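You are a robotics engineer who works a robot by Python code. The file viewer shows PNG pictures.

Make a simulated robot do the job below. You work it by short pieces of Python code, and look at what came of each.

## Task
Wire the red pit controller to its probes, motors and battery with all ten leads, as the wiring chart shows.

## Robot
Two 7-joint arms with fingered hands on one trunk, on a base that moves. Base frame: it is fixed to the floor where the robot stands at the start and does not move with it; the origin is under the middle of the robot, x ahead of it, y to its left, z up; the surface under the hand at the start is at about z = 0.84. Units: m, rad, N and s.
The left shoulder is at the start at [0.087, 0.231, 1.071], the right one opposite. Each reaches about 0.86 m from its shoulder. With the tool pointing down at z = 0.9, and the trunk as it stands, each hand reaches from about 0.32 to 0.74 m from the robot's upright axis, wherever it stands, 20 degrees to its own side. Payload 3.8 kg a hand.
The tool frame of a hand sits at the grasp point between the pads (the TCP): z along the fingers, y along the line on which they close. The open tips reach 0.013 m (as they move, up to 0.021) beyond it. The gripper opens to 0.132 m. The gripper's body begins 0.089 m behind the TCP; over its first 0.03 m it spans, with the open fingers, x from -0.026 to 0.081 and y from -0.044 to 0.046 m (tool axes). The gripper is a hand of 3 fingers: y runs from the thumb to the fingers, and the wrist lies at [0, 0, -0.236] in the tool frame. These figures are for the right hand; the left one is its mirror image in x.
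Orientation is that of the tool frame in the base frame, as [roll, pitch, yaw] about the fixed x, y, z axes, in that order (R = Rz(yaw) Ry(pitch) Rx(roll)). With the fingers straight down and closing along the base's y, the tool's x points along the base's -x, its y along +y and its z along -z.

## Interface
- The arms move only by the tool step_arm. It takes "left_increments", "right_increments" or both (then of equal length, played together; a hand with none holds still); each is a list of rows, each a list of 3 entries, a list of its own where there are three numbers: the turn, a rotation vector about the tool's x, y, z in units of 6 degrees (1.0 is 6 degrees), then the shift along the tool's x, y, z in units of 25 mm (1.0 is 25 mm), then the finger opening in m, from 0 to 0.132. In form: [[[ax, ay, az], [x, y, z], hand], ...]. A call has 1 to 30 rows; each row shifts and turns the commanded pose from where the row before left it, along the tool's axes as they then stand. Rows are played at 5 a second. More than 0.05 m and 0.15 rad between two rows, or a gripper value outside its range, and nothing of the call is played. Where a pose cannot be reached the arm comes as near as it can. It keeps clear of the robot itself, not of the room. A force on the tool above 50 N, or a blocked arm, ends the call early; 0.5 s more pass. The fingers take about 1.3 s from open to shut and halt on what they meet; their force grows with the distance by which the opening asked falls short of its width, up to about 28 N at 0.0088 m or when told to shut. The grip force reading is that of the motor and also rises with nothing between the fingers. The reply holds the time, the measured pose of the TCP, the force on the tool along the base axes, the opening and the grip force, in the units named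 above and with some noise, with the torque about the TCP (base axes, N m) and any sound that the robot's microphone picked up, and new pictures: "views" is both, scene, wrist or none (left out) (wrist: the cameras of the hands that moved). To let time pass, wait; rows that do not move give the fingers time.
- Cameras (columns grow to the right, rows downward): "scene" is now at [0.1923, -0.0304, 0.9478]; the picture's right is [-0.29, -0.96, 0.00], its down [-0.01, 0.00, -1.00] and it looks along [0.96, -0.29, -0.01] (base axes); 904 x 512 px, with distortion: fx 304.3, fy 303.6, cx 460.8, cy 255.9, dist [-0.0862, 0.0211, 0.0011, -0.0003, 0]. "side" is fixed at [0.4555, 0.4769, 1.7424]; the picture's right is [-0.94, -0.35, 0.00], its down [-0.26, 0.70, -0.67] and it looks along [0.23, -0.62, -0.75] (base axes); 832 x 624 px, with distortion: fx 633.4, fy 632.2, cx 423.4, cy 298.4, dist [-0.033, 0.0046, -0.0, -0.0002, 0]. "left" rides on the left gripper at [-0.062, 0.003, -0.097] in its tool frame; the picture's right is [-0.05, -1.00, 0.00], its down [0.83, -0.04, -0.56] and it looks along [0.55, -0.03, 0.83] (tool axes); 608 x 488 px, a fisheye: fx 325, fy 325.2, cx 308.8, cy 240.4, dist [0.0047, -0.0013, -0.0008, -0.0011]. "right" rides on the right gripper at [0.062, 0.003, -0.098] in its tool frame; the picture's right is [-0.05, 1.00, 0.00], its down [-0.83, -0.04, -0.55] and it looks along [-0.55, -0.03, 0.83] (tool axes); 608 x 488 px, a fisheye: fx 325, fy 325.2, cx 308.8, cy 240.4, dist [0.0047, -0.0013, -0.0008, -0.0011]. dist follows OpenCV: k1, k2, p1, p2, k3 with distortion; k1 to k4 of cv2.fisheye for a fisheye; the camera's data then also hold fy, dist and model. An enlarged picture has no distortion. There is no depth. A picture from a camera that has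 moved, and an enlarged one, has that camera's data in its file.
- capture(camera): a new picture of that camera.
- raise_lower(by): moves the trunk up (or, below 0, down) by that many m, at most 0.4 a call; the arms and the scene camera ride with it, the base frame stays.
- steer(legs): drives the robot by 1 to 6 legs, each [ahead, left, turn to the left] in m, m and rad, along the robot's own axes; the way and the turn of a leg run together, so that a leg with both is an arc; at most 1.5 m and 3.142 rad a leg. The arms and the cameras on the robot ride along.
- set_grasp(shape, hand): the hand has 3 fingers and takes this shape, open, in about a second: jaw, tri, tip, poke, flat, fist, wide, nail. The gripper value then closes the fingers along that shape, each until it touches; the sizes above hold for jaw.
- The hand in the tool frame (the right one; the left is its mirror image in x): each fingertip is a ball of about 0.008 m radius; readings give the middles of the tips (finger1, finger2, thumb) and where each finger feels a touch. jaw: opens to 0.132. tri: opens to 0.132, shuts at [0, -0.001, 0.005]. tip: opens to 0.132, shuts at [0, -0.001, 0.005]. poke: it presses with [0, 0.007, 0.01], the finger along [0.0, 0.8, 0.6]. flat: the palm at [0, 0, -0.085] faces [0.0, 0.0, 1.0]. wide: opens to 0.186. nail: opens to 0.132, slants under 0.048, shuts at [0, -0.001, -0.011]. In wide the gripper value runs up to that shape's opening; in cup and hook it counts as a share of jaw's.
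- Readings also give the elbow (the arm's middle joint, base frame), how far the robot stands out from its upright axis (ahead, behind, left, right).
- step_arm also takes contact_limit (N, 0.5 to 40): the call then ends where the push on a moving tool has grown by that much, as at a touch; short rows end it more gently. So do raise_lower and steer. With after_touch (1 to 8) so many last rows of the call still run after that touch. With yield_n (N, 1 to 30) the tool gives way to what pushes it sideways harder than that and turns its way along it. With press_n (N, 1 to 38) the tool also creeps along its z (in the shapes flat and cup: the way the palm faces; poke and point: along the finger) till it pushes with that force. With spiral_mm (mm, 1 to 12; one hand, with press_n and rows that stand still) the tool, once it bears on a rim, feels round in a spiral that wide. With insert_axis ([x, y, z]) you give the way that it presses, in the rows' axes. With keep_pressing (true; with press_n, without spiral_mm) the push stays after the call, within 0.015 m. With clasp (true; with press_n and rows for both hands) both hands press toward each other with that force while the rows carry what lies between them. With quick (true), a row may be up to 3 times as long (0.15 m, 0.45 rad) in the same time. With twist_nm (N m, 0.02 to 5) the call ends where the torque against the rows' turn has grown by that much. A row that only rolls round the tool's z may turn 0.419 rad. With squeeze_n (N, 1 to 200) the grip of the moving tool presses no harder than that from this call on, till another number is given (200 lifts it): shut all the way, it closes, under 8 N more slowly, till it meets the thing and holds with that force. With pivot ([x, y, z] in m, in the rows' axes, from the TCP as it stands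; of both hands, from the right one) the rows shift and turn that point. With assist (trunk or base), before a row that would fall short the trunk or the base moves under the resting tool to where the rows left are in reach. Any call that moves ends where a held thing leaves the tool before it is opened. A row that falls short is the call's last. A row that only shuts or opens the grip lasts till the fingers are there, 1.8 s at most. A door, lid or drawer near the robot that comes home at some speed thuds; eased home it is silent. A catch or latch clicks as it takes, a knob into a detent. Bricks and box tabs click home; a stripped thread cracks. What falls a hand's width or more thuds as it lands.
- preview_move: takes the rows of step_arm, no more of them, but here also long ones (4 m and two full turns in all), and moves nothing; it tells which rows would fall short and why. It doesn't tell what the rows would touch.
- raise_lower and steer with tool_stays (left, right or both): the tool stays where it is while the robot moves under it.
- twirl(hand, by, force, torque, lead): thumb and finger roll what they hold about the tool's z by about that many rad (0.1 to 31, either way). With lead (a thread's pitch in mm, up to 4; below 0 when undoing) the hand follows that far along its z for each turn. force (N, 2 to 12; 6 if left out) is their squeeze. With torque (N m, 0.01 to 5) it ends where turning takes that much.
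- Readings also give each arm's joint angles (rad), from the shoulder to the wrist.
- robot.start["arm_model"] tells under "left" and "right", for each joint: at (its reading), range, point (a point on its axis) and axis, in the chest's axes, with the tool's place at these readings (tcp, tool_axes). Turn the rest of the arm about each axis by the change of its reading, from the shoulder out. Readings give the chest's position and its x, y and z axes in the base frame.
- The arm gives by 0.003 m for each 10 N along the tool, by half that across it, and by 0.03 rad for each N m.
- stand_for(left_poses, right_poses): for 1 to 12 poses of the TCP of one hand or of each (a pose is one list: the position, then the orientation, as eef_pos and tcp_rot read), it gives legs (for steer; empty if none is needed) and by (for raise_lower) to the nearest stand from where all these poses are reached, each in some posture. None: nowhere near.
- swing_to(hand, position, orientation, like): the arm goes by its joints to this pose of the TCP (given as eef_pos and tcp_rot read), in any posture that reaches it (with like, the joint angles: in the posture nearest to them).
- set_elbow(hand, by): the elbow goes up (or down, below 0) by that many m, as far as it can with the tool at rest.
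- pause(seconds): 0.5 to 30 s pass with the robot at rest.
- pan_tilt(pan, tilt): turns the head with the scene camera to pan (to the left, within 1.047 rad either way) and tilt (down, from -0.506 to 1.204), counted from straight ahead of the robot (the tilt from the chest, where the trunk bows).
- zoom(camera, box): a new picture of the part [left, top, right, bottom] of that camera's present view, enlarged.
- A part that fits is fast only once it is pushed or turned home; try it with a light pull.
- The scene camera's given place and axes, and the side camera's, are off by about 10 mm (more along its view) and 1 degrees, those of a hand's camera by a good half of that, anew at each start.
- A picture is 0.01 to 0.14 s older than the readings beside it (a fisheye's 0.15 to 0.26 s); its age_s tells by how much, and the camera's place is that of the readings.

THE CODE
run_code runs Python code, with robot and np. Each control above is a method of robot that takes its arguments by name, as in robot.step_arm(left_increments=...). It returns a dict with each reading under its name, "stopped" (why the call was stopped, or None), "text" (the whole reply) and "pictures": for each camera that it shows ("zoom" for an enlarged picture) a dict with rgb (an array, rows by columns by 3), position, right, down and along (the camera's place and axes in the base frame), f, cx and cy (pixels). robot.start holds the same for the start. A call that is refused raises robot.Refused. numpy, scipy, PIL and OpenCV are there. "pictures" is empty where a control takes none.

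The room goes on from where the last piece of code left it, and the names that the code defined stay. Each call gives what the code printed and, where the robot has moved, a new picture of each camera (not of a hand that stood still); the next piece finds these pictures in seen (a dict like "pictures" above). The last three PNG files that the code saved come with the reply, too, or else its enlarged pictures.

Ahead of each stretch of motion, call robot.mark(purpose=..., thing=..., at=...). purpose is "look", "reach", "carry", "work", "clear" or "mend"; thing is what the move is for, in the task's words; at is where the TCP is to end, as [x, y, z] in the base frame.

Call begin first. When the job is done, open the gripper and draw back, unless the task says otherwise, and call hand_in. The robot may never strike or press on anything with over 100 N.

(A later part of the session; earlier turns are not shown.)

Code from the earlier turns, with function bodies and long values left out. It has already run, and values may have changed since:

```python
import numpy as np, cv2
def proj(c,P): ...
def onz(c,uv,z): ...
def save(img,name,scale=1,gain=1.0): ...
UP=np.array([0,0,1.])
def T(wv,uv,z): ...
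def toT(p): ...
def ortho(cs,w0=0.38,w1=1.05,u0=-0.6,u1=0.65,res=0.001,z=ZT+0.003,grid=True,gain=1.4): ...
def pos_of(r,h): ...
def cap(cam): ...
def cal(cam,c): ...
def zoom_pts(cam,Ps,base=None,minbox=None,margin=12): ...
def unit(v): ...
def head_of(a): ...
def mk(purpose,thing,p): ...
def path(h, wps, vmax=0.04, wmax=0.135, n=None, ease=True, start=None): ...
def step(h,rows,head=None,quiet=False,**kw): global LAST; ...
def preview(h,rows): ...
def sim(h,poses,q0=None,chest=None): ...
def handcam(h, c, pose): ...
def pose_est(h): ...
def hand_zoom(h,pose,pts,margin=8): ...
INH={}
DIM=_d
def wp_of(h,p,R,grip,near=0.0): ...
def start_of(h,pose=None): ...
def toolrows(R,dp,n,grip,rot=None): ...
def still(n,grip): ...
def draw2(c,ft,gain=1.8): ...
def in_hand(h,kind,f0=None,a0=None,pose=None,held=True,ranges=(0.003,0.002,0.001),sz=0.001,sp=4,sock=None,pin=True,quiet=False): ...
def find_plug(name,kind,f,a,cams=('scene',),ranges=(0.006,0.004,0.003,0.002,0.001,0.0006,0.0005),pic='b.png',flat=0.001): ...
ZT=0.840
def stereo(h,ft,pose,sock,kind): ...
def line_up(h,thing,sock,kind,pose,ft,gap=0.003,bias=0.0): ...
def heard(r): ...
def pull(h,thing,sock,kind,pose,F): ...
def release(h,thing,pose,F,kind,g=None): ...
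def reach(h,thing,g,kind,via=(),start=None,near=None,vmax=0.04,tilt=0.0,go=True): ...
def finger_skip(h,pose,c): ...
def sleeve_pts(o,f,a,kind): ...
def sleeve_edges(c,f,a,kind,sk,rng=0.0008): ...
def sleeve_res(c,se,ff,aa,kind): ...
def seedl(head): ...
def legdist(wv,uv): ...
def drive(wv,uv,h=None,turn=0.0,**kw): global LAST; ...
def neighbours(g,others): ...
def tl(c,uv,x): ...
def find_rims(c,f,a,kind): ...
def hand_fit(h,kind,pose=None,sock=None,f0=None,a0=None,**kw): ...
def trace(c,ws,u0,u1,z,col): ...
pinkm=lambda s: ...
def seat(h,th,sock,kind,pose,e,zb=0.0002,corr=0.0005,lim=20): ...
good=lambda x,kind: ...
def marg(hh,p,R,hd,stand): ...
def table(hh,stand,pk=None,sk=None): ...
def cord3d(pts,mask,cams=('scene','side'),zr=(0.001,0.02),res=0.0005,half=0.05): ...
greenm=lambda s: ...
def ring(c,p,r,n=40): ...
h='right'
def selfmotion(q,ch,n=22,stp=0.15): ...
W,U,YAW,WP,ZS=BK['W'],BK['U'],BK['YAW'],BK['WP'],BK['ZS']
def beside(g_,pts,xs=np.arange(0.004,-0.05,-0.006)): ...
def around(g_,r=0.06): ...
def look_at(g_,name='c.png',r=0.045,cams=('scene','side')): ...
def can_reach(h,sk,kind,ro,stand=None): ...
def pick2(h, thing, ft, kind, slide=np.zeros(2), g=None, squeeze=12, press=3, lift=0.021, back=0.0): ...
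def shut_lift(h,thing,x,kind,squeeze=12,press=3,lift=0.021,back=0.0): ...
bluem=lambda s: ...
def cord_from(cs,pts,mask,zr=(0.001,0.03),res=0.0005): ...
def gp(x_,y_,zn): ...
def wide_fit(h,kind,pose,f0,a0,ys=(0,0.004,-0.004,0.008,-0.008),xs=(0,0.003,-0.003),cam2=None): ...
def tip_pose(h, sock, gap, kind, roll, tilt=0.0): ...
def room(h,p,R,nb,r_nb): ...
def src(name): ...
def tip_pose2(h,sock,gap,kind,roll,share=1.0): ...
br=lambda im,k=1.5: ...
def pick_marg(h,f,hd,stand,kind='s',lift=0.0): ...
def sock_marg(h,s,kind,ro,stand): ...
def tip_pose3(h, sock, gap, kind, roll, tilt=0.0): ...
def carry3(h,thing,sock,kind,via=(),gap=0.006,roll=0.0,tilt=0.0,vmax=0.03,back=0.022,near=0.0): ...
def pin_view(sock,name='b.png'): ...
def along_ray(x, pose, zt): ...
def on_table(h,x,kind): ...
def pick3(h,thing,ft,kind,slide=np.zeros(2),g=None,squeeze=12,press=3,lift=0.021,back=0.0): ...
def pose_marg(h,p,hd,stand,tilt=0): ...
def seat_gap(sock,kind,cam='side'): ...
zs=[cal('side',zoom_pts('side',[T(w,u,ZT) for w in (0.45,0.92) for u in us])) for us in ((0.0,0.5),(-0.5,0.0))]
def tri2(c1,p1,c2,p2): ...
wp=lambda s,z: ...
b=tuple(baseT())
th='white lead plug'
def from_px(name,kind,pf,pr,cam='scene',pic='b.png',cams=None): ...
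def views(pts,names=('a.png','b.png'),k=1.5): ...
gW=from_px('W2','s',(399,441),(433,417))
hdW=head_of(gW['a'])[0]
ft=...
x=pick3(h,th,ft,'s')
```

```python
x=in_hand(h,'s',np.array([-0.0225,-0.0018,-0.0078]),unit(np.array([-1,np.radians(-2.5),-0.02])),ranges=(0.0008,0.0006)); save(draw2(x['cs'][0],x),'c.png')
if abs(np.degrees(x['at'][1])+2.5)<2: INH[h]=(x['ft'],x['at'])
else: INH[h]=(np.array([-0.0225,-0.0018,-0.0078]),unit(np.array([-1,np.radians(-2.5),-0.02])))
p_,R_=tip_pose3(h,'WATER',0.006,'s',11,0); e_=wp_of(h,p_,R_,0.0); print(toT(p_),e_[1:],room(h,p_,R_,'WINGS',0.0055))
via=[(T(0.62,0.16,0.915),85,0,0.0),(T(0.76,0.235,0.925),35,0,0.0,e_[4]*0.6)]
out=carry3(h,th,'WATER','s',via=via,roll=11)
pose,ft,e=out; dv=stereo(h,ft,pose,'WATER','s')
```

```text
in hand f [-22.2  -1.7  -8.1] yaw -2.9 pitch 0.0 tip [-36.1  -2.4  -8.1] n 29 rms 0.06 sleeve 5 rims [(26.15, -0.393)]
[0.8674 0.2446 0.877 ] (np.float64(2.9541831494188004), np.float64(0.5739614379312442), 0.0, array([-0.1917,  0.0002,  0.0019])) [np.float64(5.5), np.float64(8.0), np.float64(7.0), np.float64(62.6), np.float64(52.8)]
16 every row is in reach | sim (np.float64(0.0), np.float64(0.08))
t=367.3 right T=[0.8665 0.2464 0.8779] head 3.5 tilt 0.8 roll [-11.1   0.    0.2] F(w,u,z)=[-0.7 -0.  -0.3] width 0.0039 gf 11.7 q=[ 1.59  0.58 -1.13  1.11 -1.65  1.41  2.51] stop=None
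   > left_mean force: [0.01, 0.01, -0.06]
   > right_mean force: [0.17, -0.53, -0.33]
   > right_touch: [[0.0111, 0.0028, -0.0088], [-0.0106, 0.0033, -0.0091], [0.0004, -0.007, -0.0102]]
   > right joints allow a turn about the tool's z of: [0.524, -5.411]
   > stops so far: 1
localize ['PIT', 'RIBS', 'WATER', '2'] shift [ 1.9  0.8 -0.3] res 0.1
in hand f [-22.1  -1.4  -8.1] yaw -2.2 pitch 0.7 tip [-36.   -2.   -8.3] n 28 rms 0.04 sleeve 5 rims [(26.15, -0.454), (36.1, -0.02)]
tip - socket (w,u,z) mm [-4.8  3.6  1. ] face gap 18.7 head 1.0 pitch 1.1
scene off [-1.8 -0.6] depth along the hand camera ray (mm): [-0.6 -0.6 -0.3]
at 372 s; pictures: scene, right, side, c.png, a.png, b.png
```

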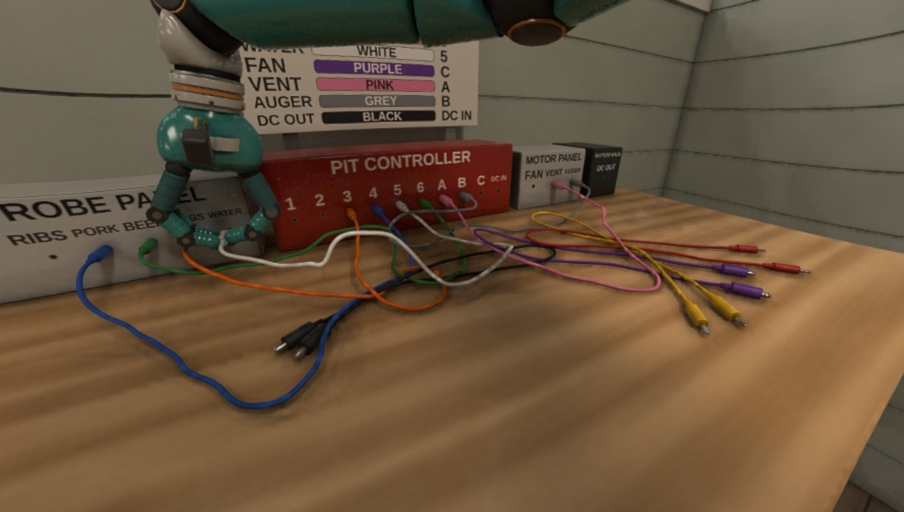

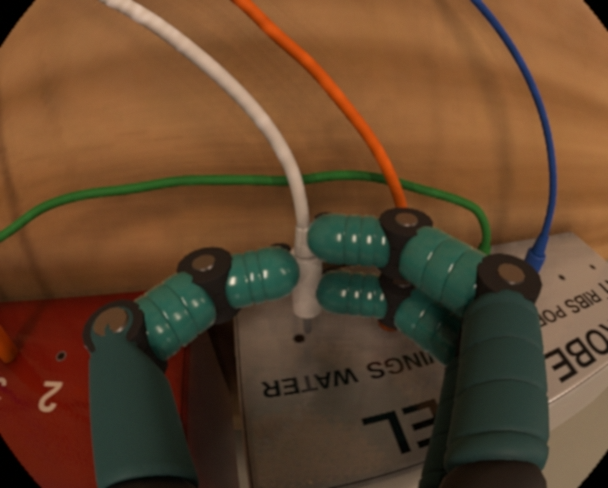

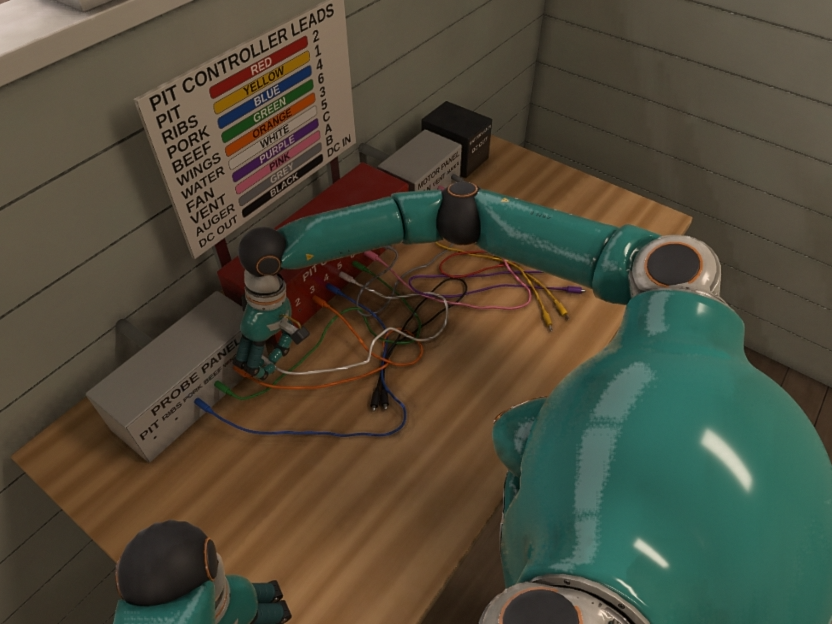

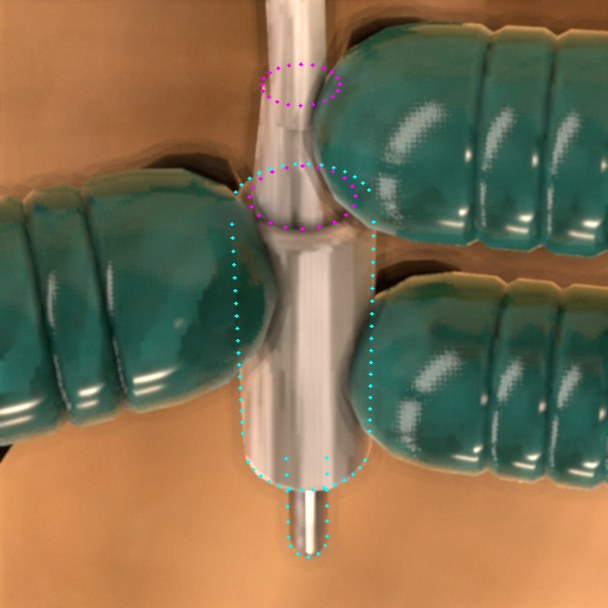

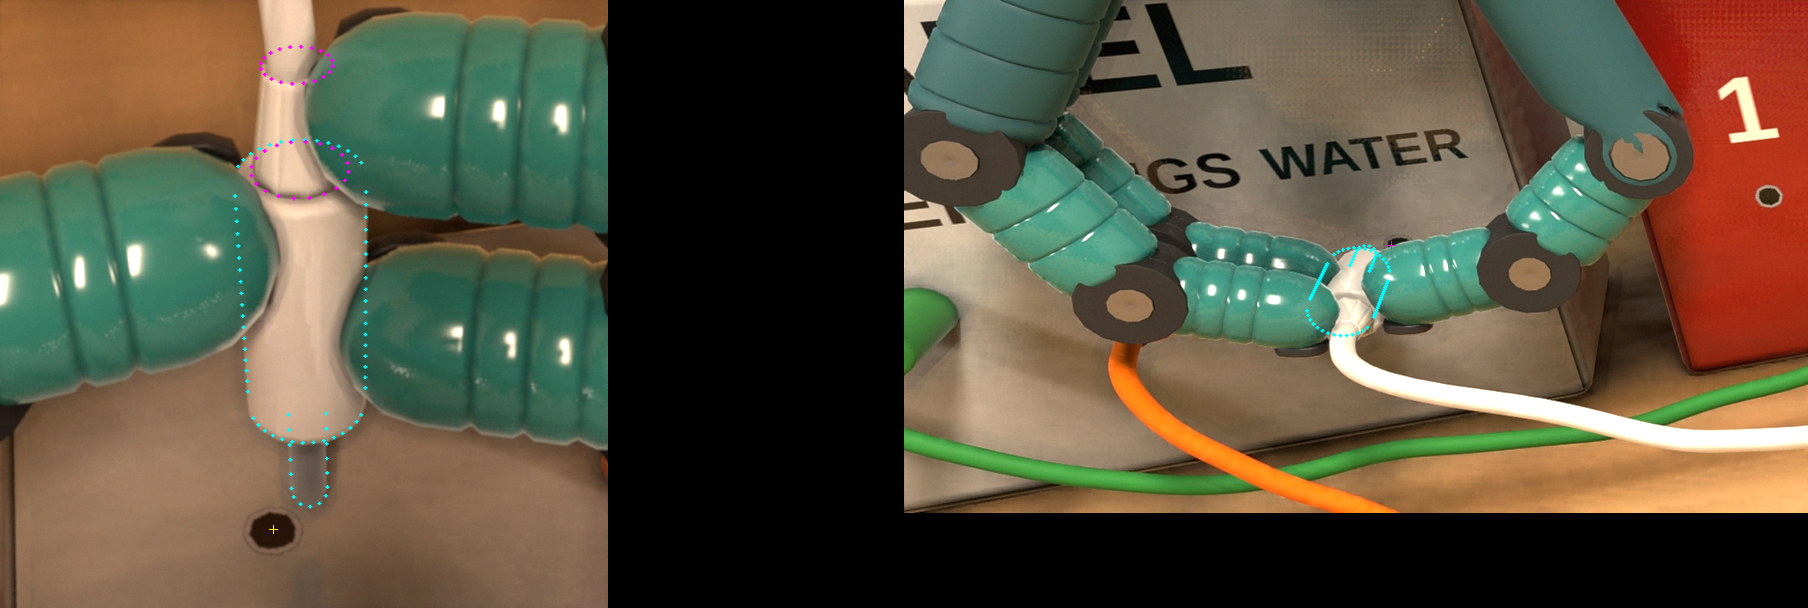

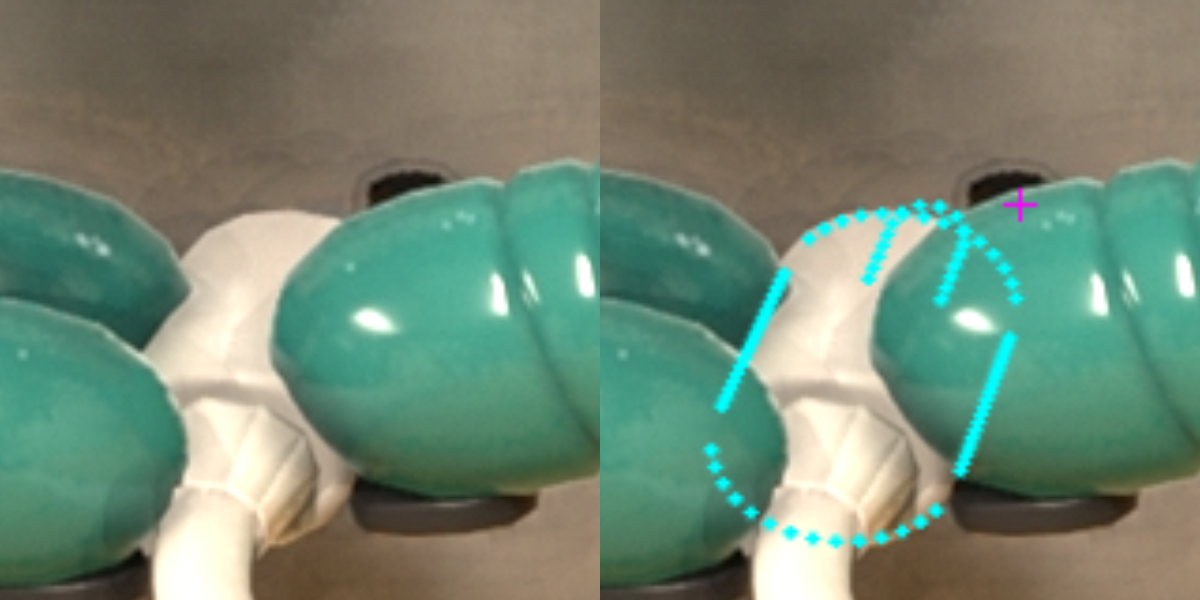

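```python
pose,ft,e=line_up(h,th,'WATER','s',pose,ft,gap=0.0045)
if np.hypot(e[1],e[2])<1.5e-3 and e[0]<-0.001: ok,pose,ft,F=seat(h,th,'WATER','s',pose,e)
```

```text
localize ['RIBS', 'WATER', '2'] shift [ 2.9  1.  -0.1] res 0.0
in hand f [-22.   -1.5  -8.4] yaw -2.3 pitch 1.8 tip [-35.8  -2.   -8.9] n 28 rms 0.05 sleeve 5 rims [(26.15, -0.462), (36.1, -0.016)]
tip - socket (w,u,z) mm [-4.4 -0.1  0.3] face gap 18.3 head -0.5 pitch 0.7
entered: F [-2.6 -0.8 -0.2] tq [ 0.03 -0.02 -0.02] gf 22.5 [] 
localize ['RIBS', '2'] shift [ 2.   0.7 -0.4] res 0.0
in hand f [-22.   -1.5  -8.3] yaw -2.3 pitch 3.0 tip [-35.8  -2.   -9. ] n 14 rms 0.03 sleeve 5 rims [(26.15, -0.428), (36.1, -0.014)]
tip - socket (w,u,z) mm [6.3 0.1 0.2] face gap 7.6 head -0.8 pitch 1.8
pushed: F [-5.3 -3.1  4.3] tq [ 0.02 -0.08 -0.05] gf 21.8 ['heard: snap'] stopped in row 10 (right hand): the force on the tool change [[0.0083, 0.0015, -0.0071], [-0.011, 0.0034, -0.0083], [-0.001, -0.0058, -0.0081]]
localize ['RIBS', '2'] shift [2.2 1.7 0.1] res 0.0
in hand f [-21.   -1.8  -8.7] yaw -2.9 pitch 3.2 tip [-34.8  -2.5  -9.5] n 14 rms 0.02 sleeve 5 rims [(26.1, -0.432), (36.15, -0.022)]
tip - socket (w,u,z) mm [13.4 -0.   0.5] face gap 0.5 head -1.2 pitch 1.7
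pull F [4.1 0.2 2. ] gap 0.4 []
HOLDS
at 378 s; pictures: scene, right, side, a.png
```

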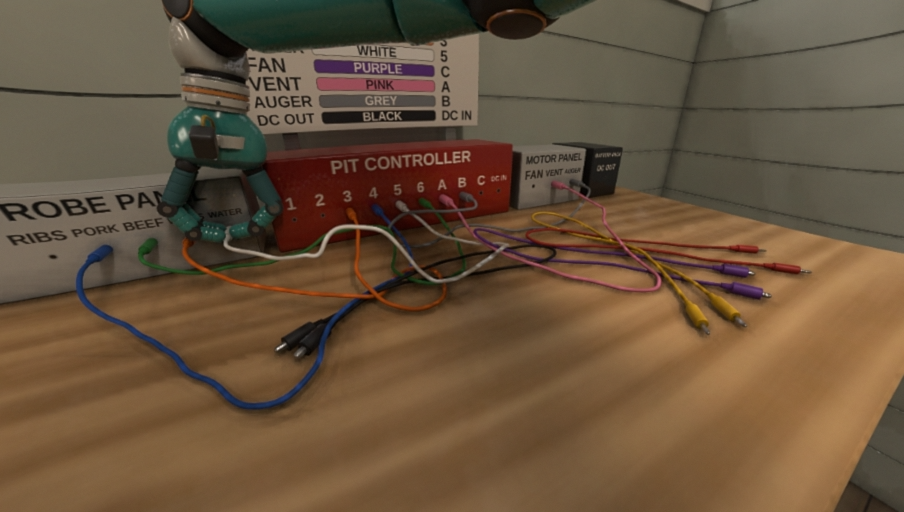

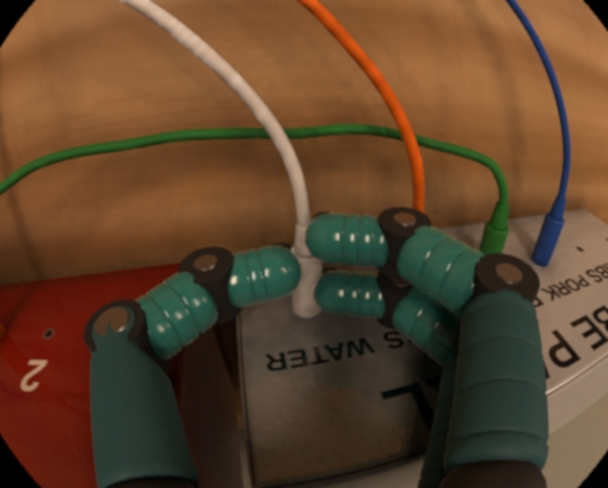

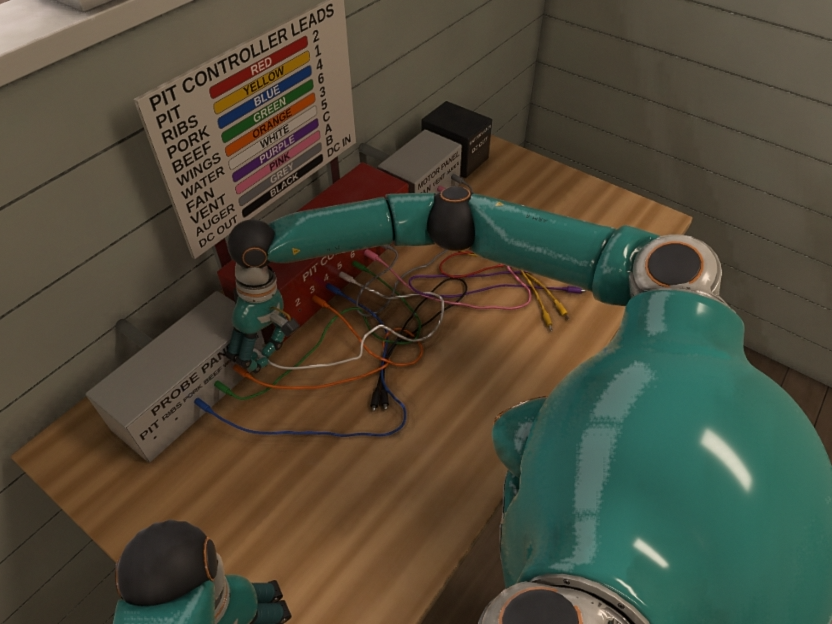

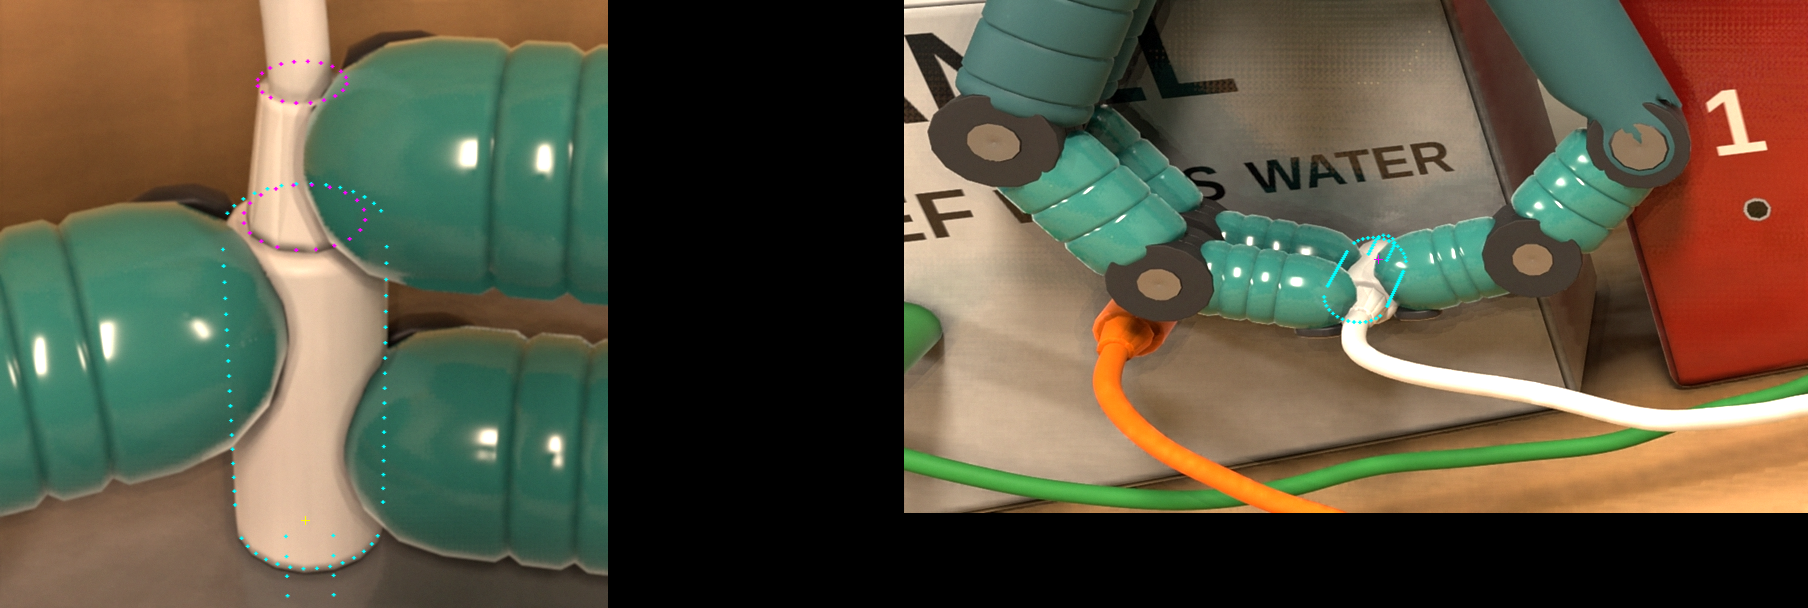

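```python
z=cal('scene',zoom_pts('scene',[T(0.80,-0.14,ZT),T(0.60,-0.16,ZT),T(0.80,-0.30,ZT+0.03),T(0.62,-0.30,ZT)])); save(cv2.resize(br(z['rgb'],1.5),None,fx=1.7,fy=1.7),'a.png')
im=ortho(zs[1:],w0=0.5,w1=0.88,u0=-0.43,u1=-0.03,res=0.00035,z=ZT+0.004); save(im,'b.png')
```

```text
at 378 s; pictures: a.png, b.png
```

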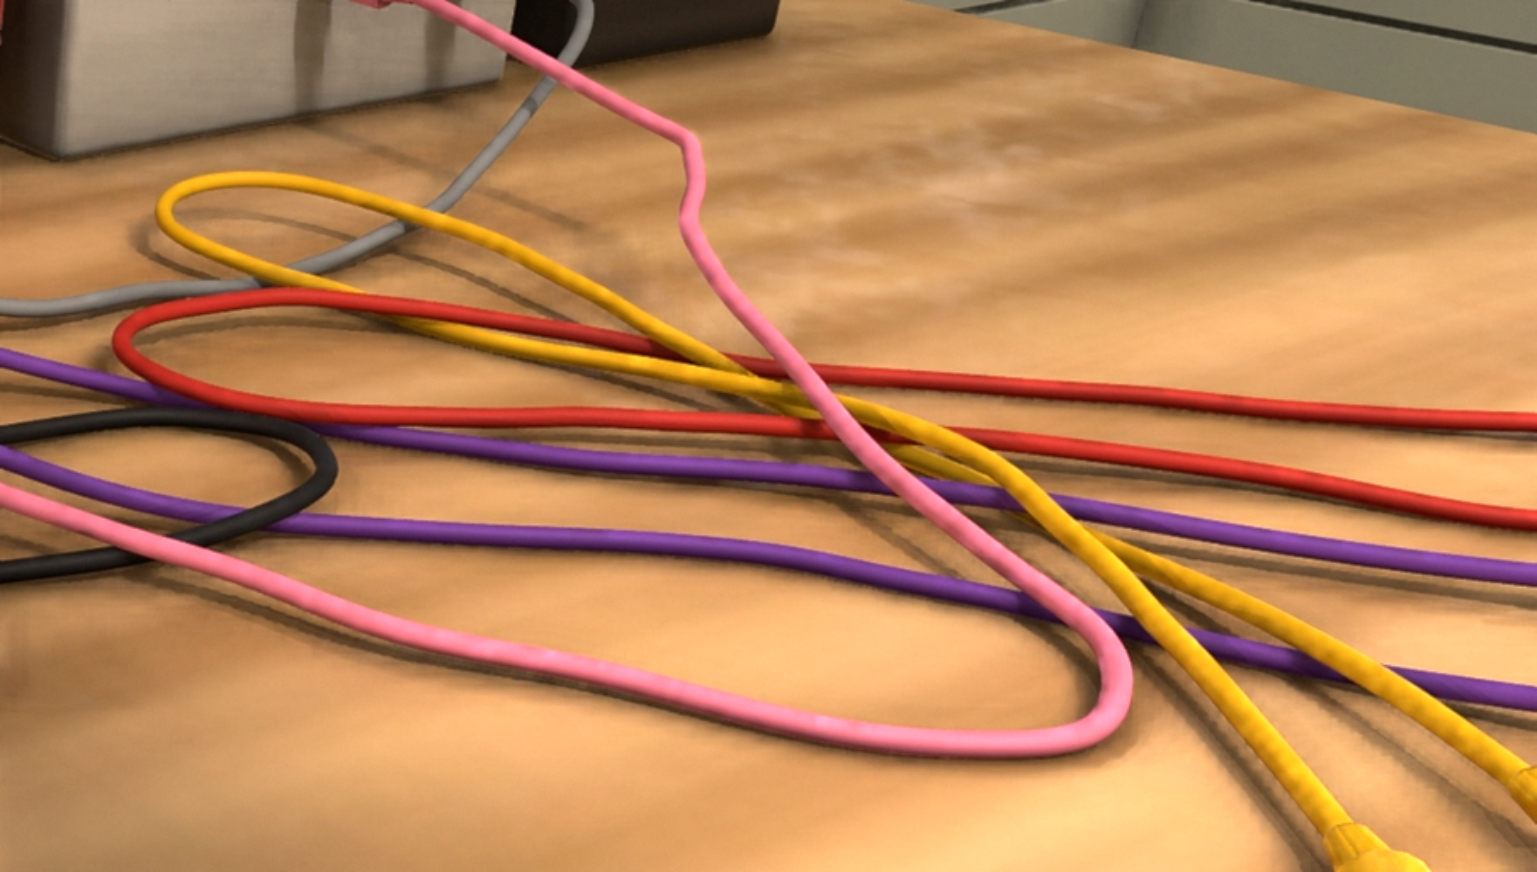

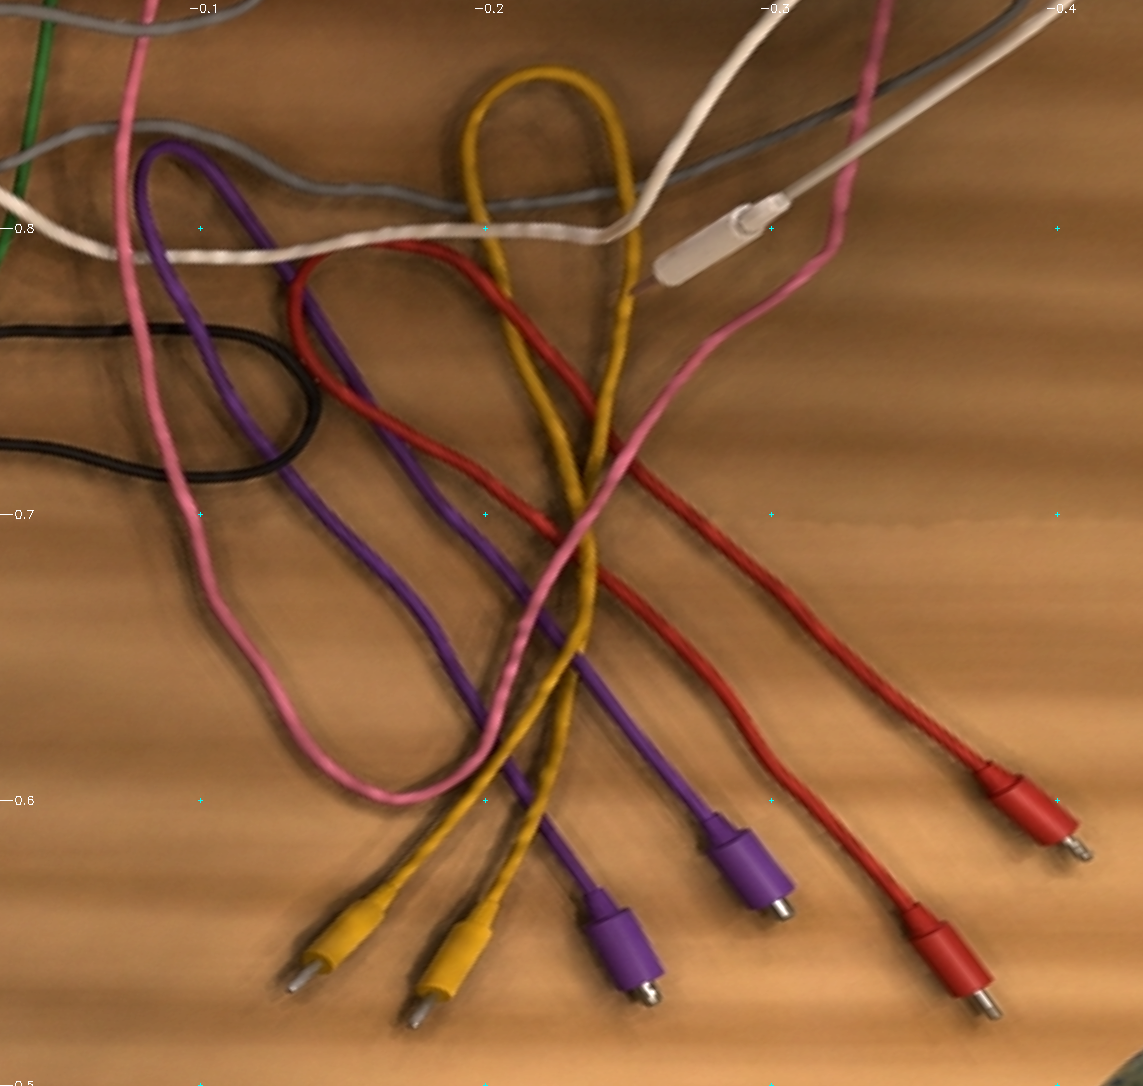

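```python
st,up=release(h,th,pose,F,'s',g=0.016)
th='red lead'
tgt=T(0.745,-0.175,0.925); mk('reach',th,T(0.745,-0.175,0.84))
rows,ps,he=path(h,[up,(T(0.835,0.22,0.94),10,0,0.016,st[4]*0.5),(T(0.77,-0.05,0.95),45,0,0.014),(tgt,60,0,0.012)],start=st)
pv=preview(h,rows); print(len(rows),pv.split('\n')[0][:300],sim(h,ps)[1:])
if pv.startswith('every'):
    r=step(h,rows+still(2,0.012),head=he,quiet=True); print(heard(r),r['stopped']); pose=pose_est(h)
    ch=handcam(h,cap(h),pose); zsc=cal('scene',zoom_pts('scene',[T(0.84,-0.08,ZT),T(0.66,-0.12,ZT),T(0.84,-0.30,ZT),T(0.66,-0.30,ZT)]))
    kw=dict(w0=0.64,w1=0.87,u0=-0.31,u1=-0.06,res=0.0004,z=ZT+0.002)
    save(np.hstack([ortho([c_],**kw) for c_ in (ch,zsc,zs[1])]),'a.png')
```

```text
released, width 0.0145 [] None
14 every row is in reach (np.float64(0.0), np.float64(0.46))
[] None
at 383 s; pictures: scene, right, side, a.png
```

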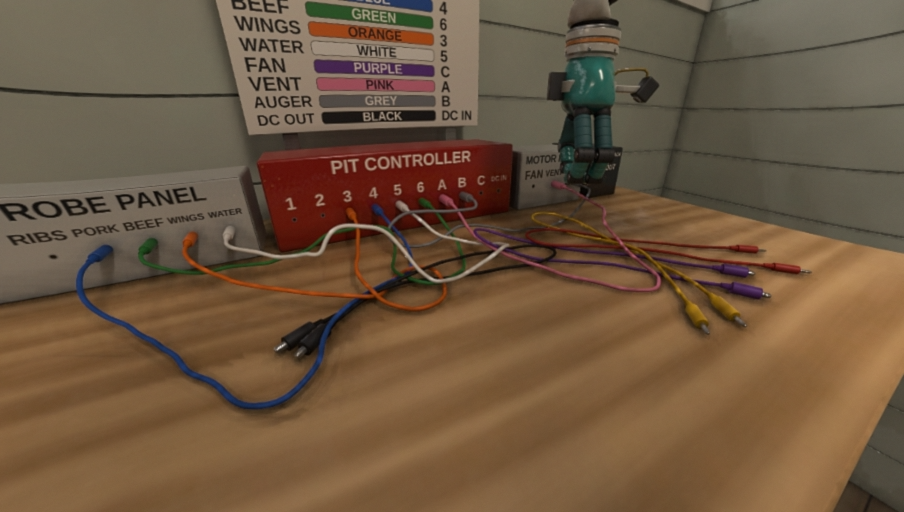

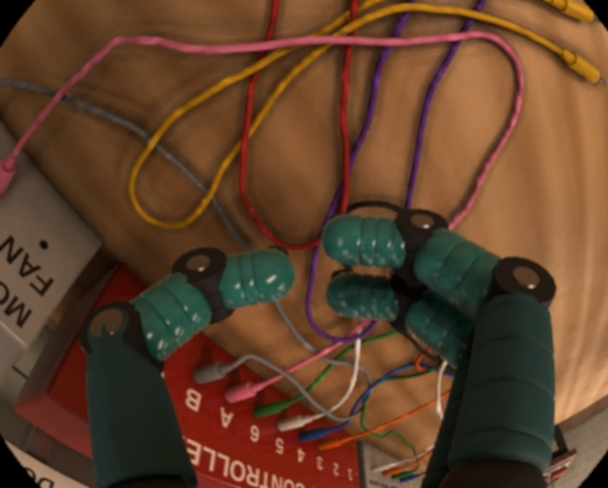

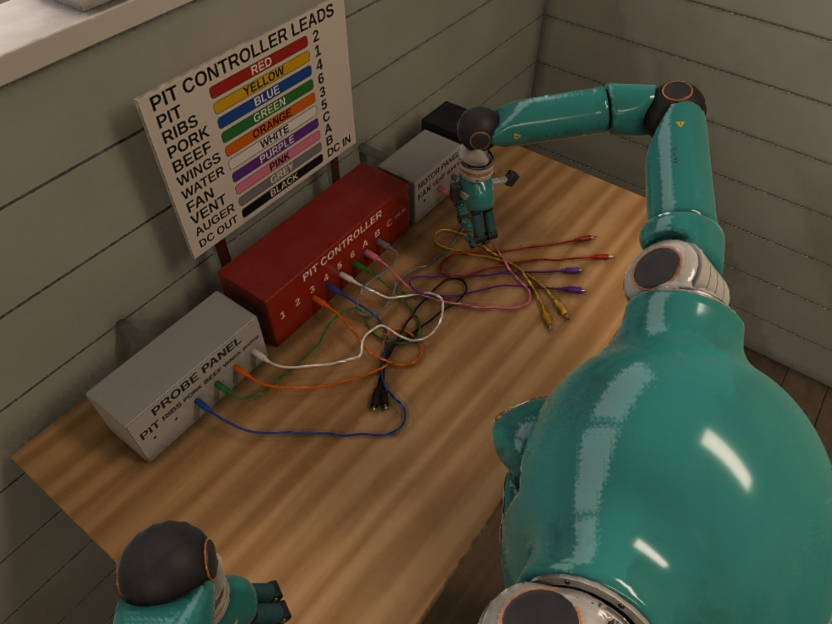

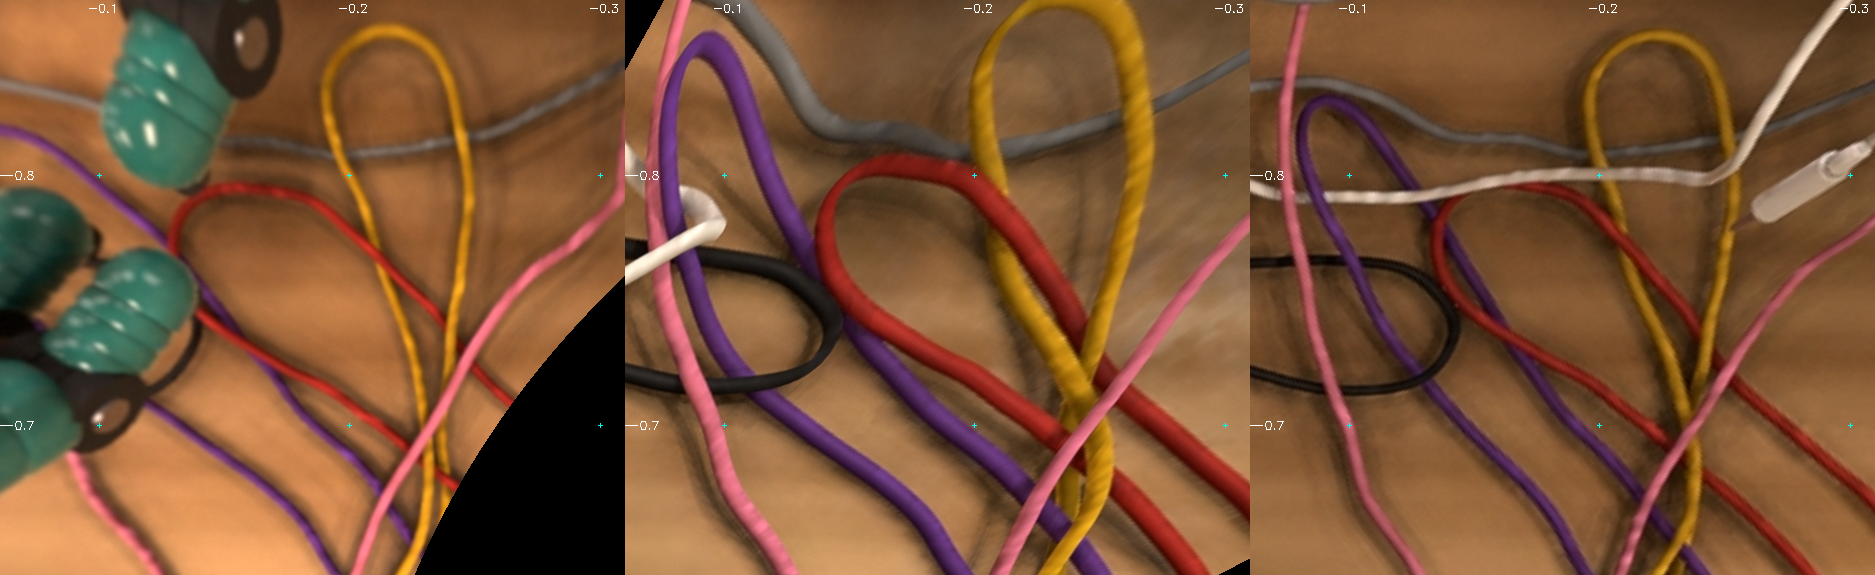

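```python
g=0.02; pg=T(0.786,-0.165,0.857); mk('reach',th,pg-UP*0.02)
st=start_of(h); rows,ps,he=path(h,[(pg+UP*0.02,93,0,g),(pg,93,0,g)],start=st)
pv=preview(h,rows); print(len(rows),pv.split('\n')[0][:300],sim(h,ps)[1:])
open('lib29.py','w').write('''
def under(name='a.png',r_=0.04):
    p=pose[0].copy(); p[2]=ZT+0.004; c=hand_zoom(h,pose,[p+W*a+U*b for a in(-r_,r_) for b in(-r_,r_)],margin=2); save(br(c['rgb'],1.1),name); return c

def under_map(z=0.004,r_=0.05,name='a.png',res=0.00015):
    # top view in tool axes: up = -x (ahead), right = +y
    p,R=pose; c0=p.copy(); c0[2]=ZT+z; c=hand_zoom(h,pose,[c0+W*a+U*b for a in(-r_,r_) for b in(-r_,r_)],margin=2)
    ex=unit(R[:,0]*[1,1,0]); ey=unit(R[:,1]*[1,1,0]); n=int(2*r_/res); t=(np.arange(n)-n/2)*res
    X,Y=np.meshgrid(-t,t,indexing='ij'); P=c0+X[...,None]*ex+Y[...,None]*ey; uv=proj(c,P.reshape(-1,3)).reshape(n,n,2).astype(np.float32)
    im=br(cv2.remap(c['rgb'],uv[...,0],uv[...,1],cv2.INTER_LINEAR),1.2).copy()
    for k in range(-40,41,10):
        i=int(n/2+k*1e-3/res); cv2.putText(im,str(k),(i-10,14),0,0.45,(255,255,255),1); cv2.putText(im,str(-k),(2,i+4),0,0.45,(255,255,255),1)
        for m in range(-40,41,10): cv2.drawMarker(im,(i,int(n/2+m*1e-3/res)),(0,255,255),cv2.MARKER_CROSS,11 if k==0 and m==0 else 5)
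    save(im,name); return c
''')
exec(open('lib29.py').read())
if pv.startswith('every'):
    r=step(h,rows+still(2,g),head=he,quiet=True); pose=pose_est(h); print(toT(pose[0])); c1=under_map(0.004)
```

```text
6 every row is in reach (np.float64(0.0), np.float64(0.6))
[ 0.7862 -0.1649  0.854 ]
at 384 s; pictures: scene, right, side, a.png
```

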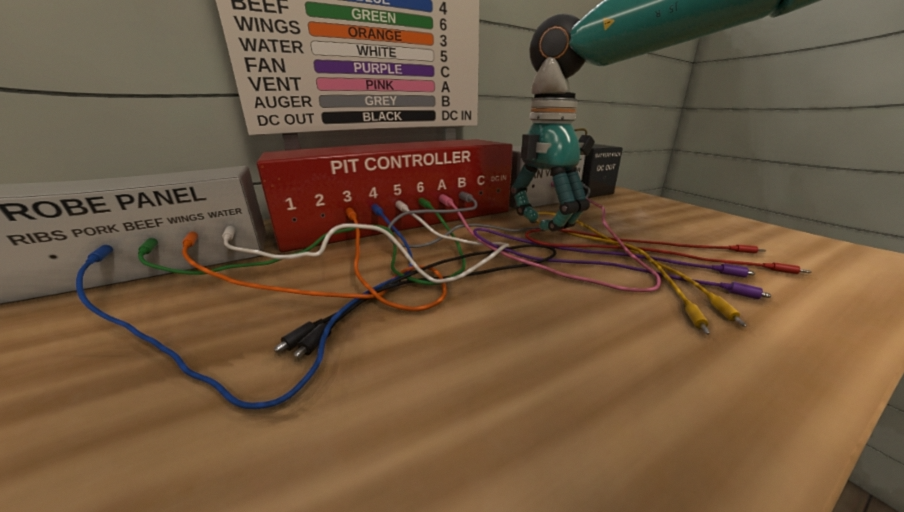

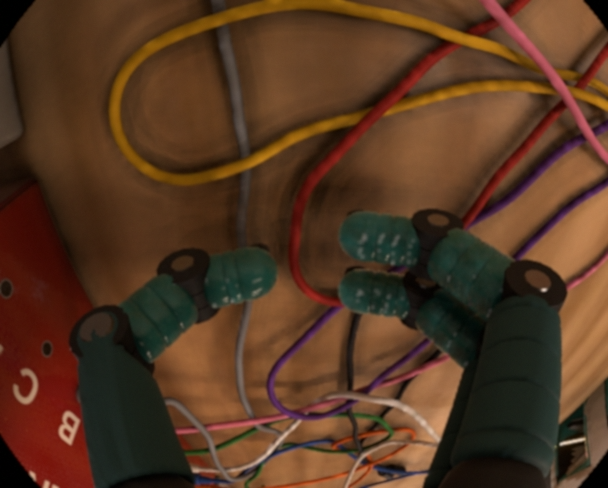

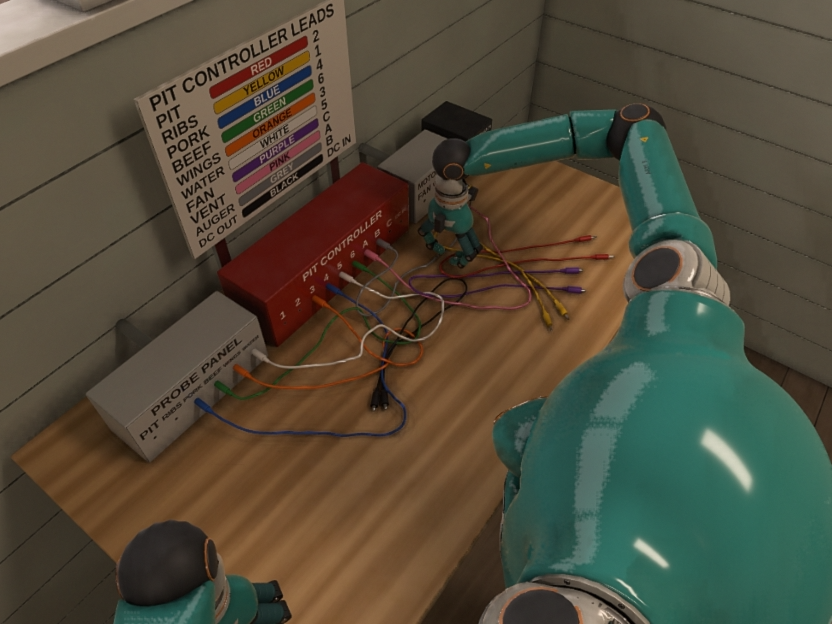

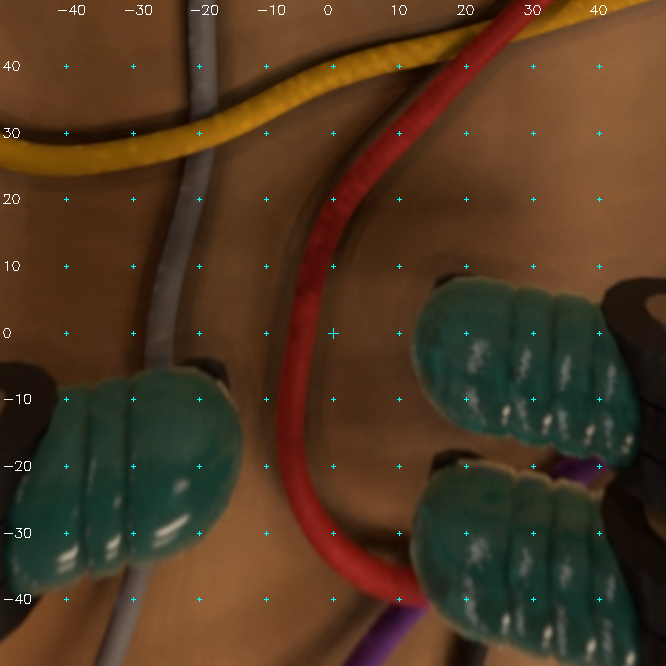

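```python
open('lib30.py','w').write('''
def pinch(h,thing,dx,dy,g,press=3,squeeze=9,lift=0.014):
    global pose
    p,R=pose; dz=p[2]-0.8372; mk('reach',thing,p+R@np.array([dx,dy,dz]))
    rows=[[[0,0,0],[dx/0.025,dy/0.025,0.3*(dz-0.003)/0.025],g]]+[[[0,0,0],[0,0,0.35*(dz-0.003)/0.025],g]]*2+still(2,g)
    r=step(h,rows,press_n=press,quiet=True)
    for _ in range(3):
        if r[h+'_wrist_force'][2]>1.8 or r['stopped']: break
        r=step(h,still(2,g),press_n=press,quiet=True)
    print('down',toT(pos_of(r,h)),r[h+'_wrist_force'],r.get(h+'_touch'),r['stopped'])
    if pos_of(r,h)[2]>0.8405 or r['stopped']: pose=pose_est(h); under_map(); print('CHECK'); return False
    r=step(h,still(5,0),press_n=press,squeeze_n=squeeze,quiet=True)
    if r[h+'_gripper_force']<0.7*squeeze: r=step(h,still(2,0),press_n=press,quiet=True)
    pose=pose_est(h); mk('work',thing+', lifting it out of the other cords',pose[0]+UP*lift)
    r=step(h,toolrows(pose[1],UP*lift,2,0)+still(1,0),quiet=True); print('up',toT(pos_of(r,h)),r[h+'_wrist_force'],r[h+'_width'],r[h+'_gripper_force'])
    pose=pose_est(h); under(r_=0.035); z=cal('scene',zoom_pts('scene',[pose[0]+UP*0.02+W*0.04,pose[0]-UP*0.02-W*0.04,pose[0]+U*0.05,pose[0]-U*0.05])); save(br(z['rgb'],1.5),'b.png'); return True
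''')
exec(open('lib30.py').read())
pinch(h,th,0.001,0.0025,g)
```

```text
down [ 0.7844 -0.1665  0.8371] [0.5, -0.9, 2.6] [[0.0121, 0.0173, -0.0032], [-0.0114, 0.0184, -0.0026], None] None
up [ 0.7852 -0.1646  0.8505] [-0.1, 0.9, -0.4] 0.0003 9.2
at 388 s; pictures: scene, right, side, a.png, b.png
```

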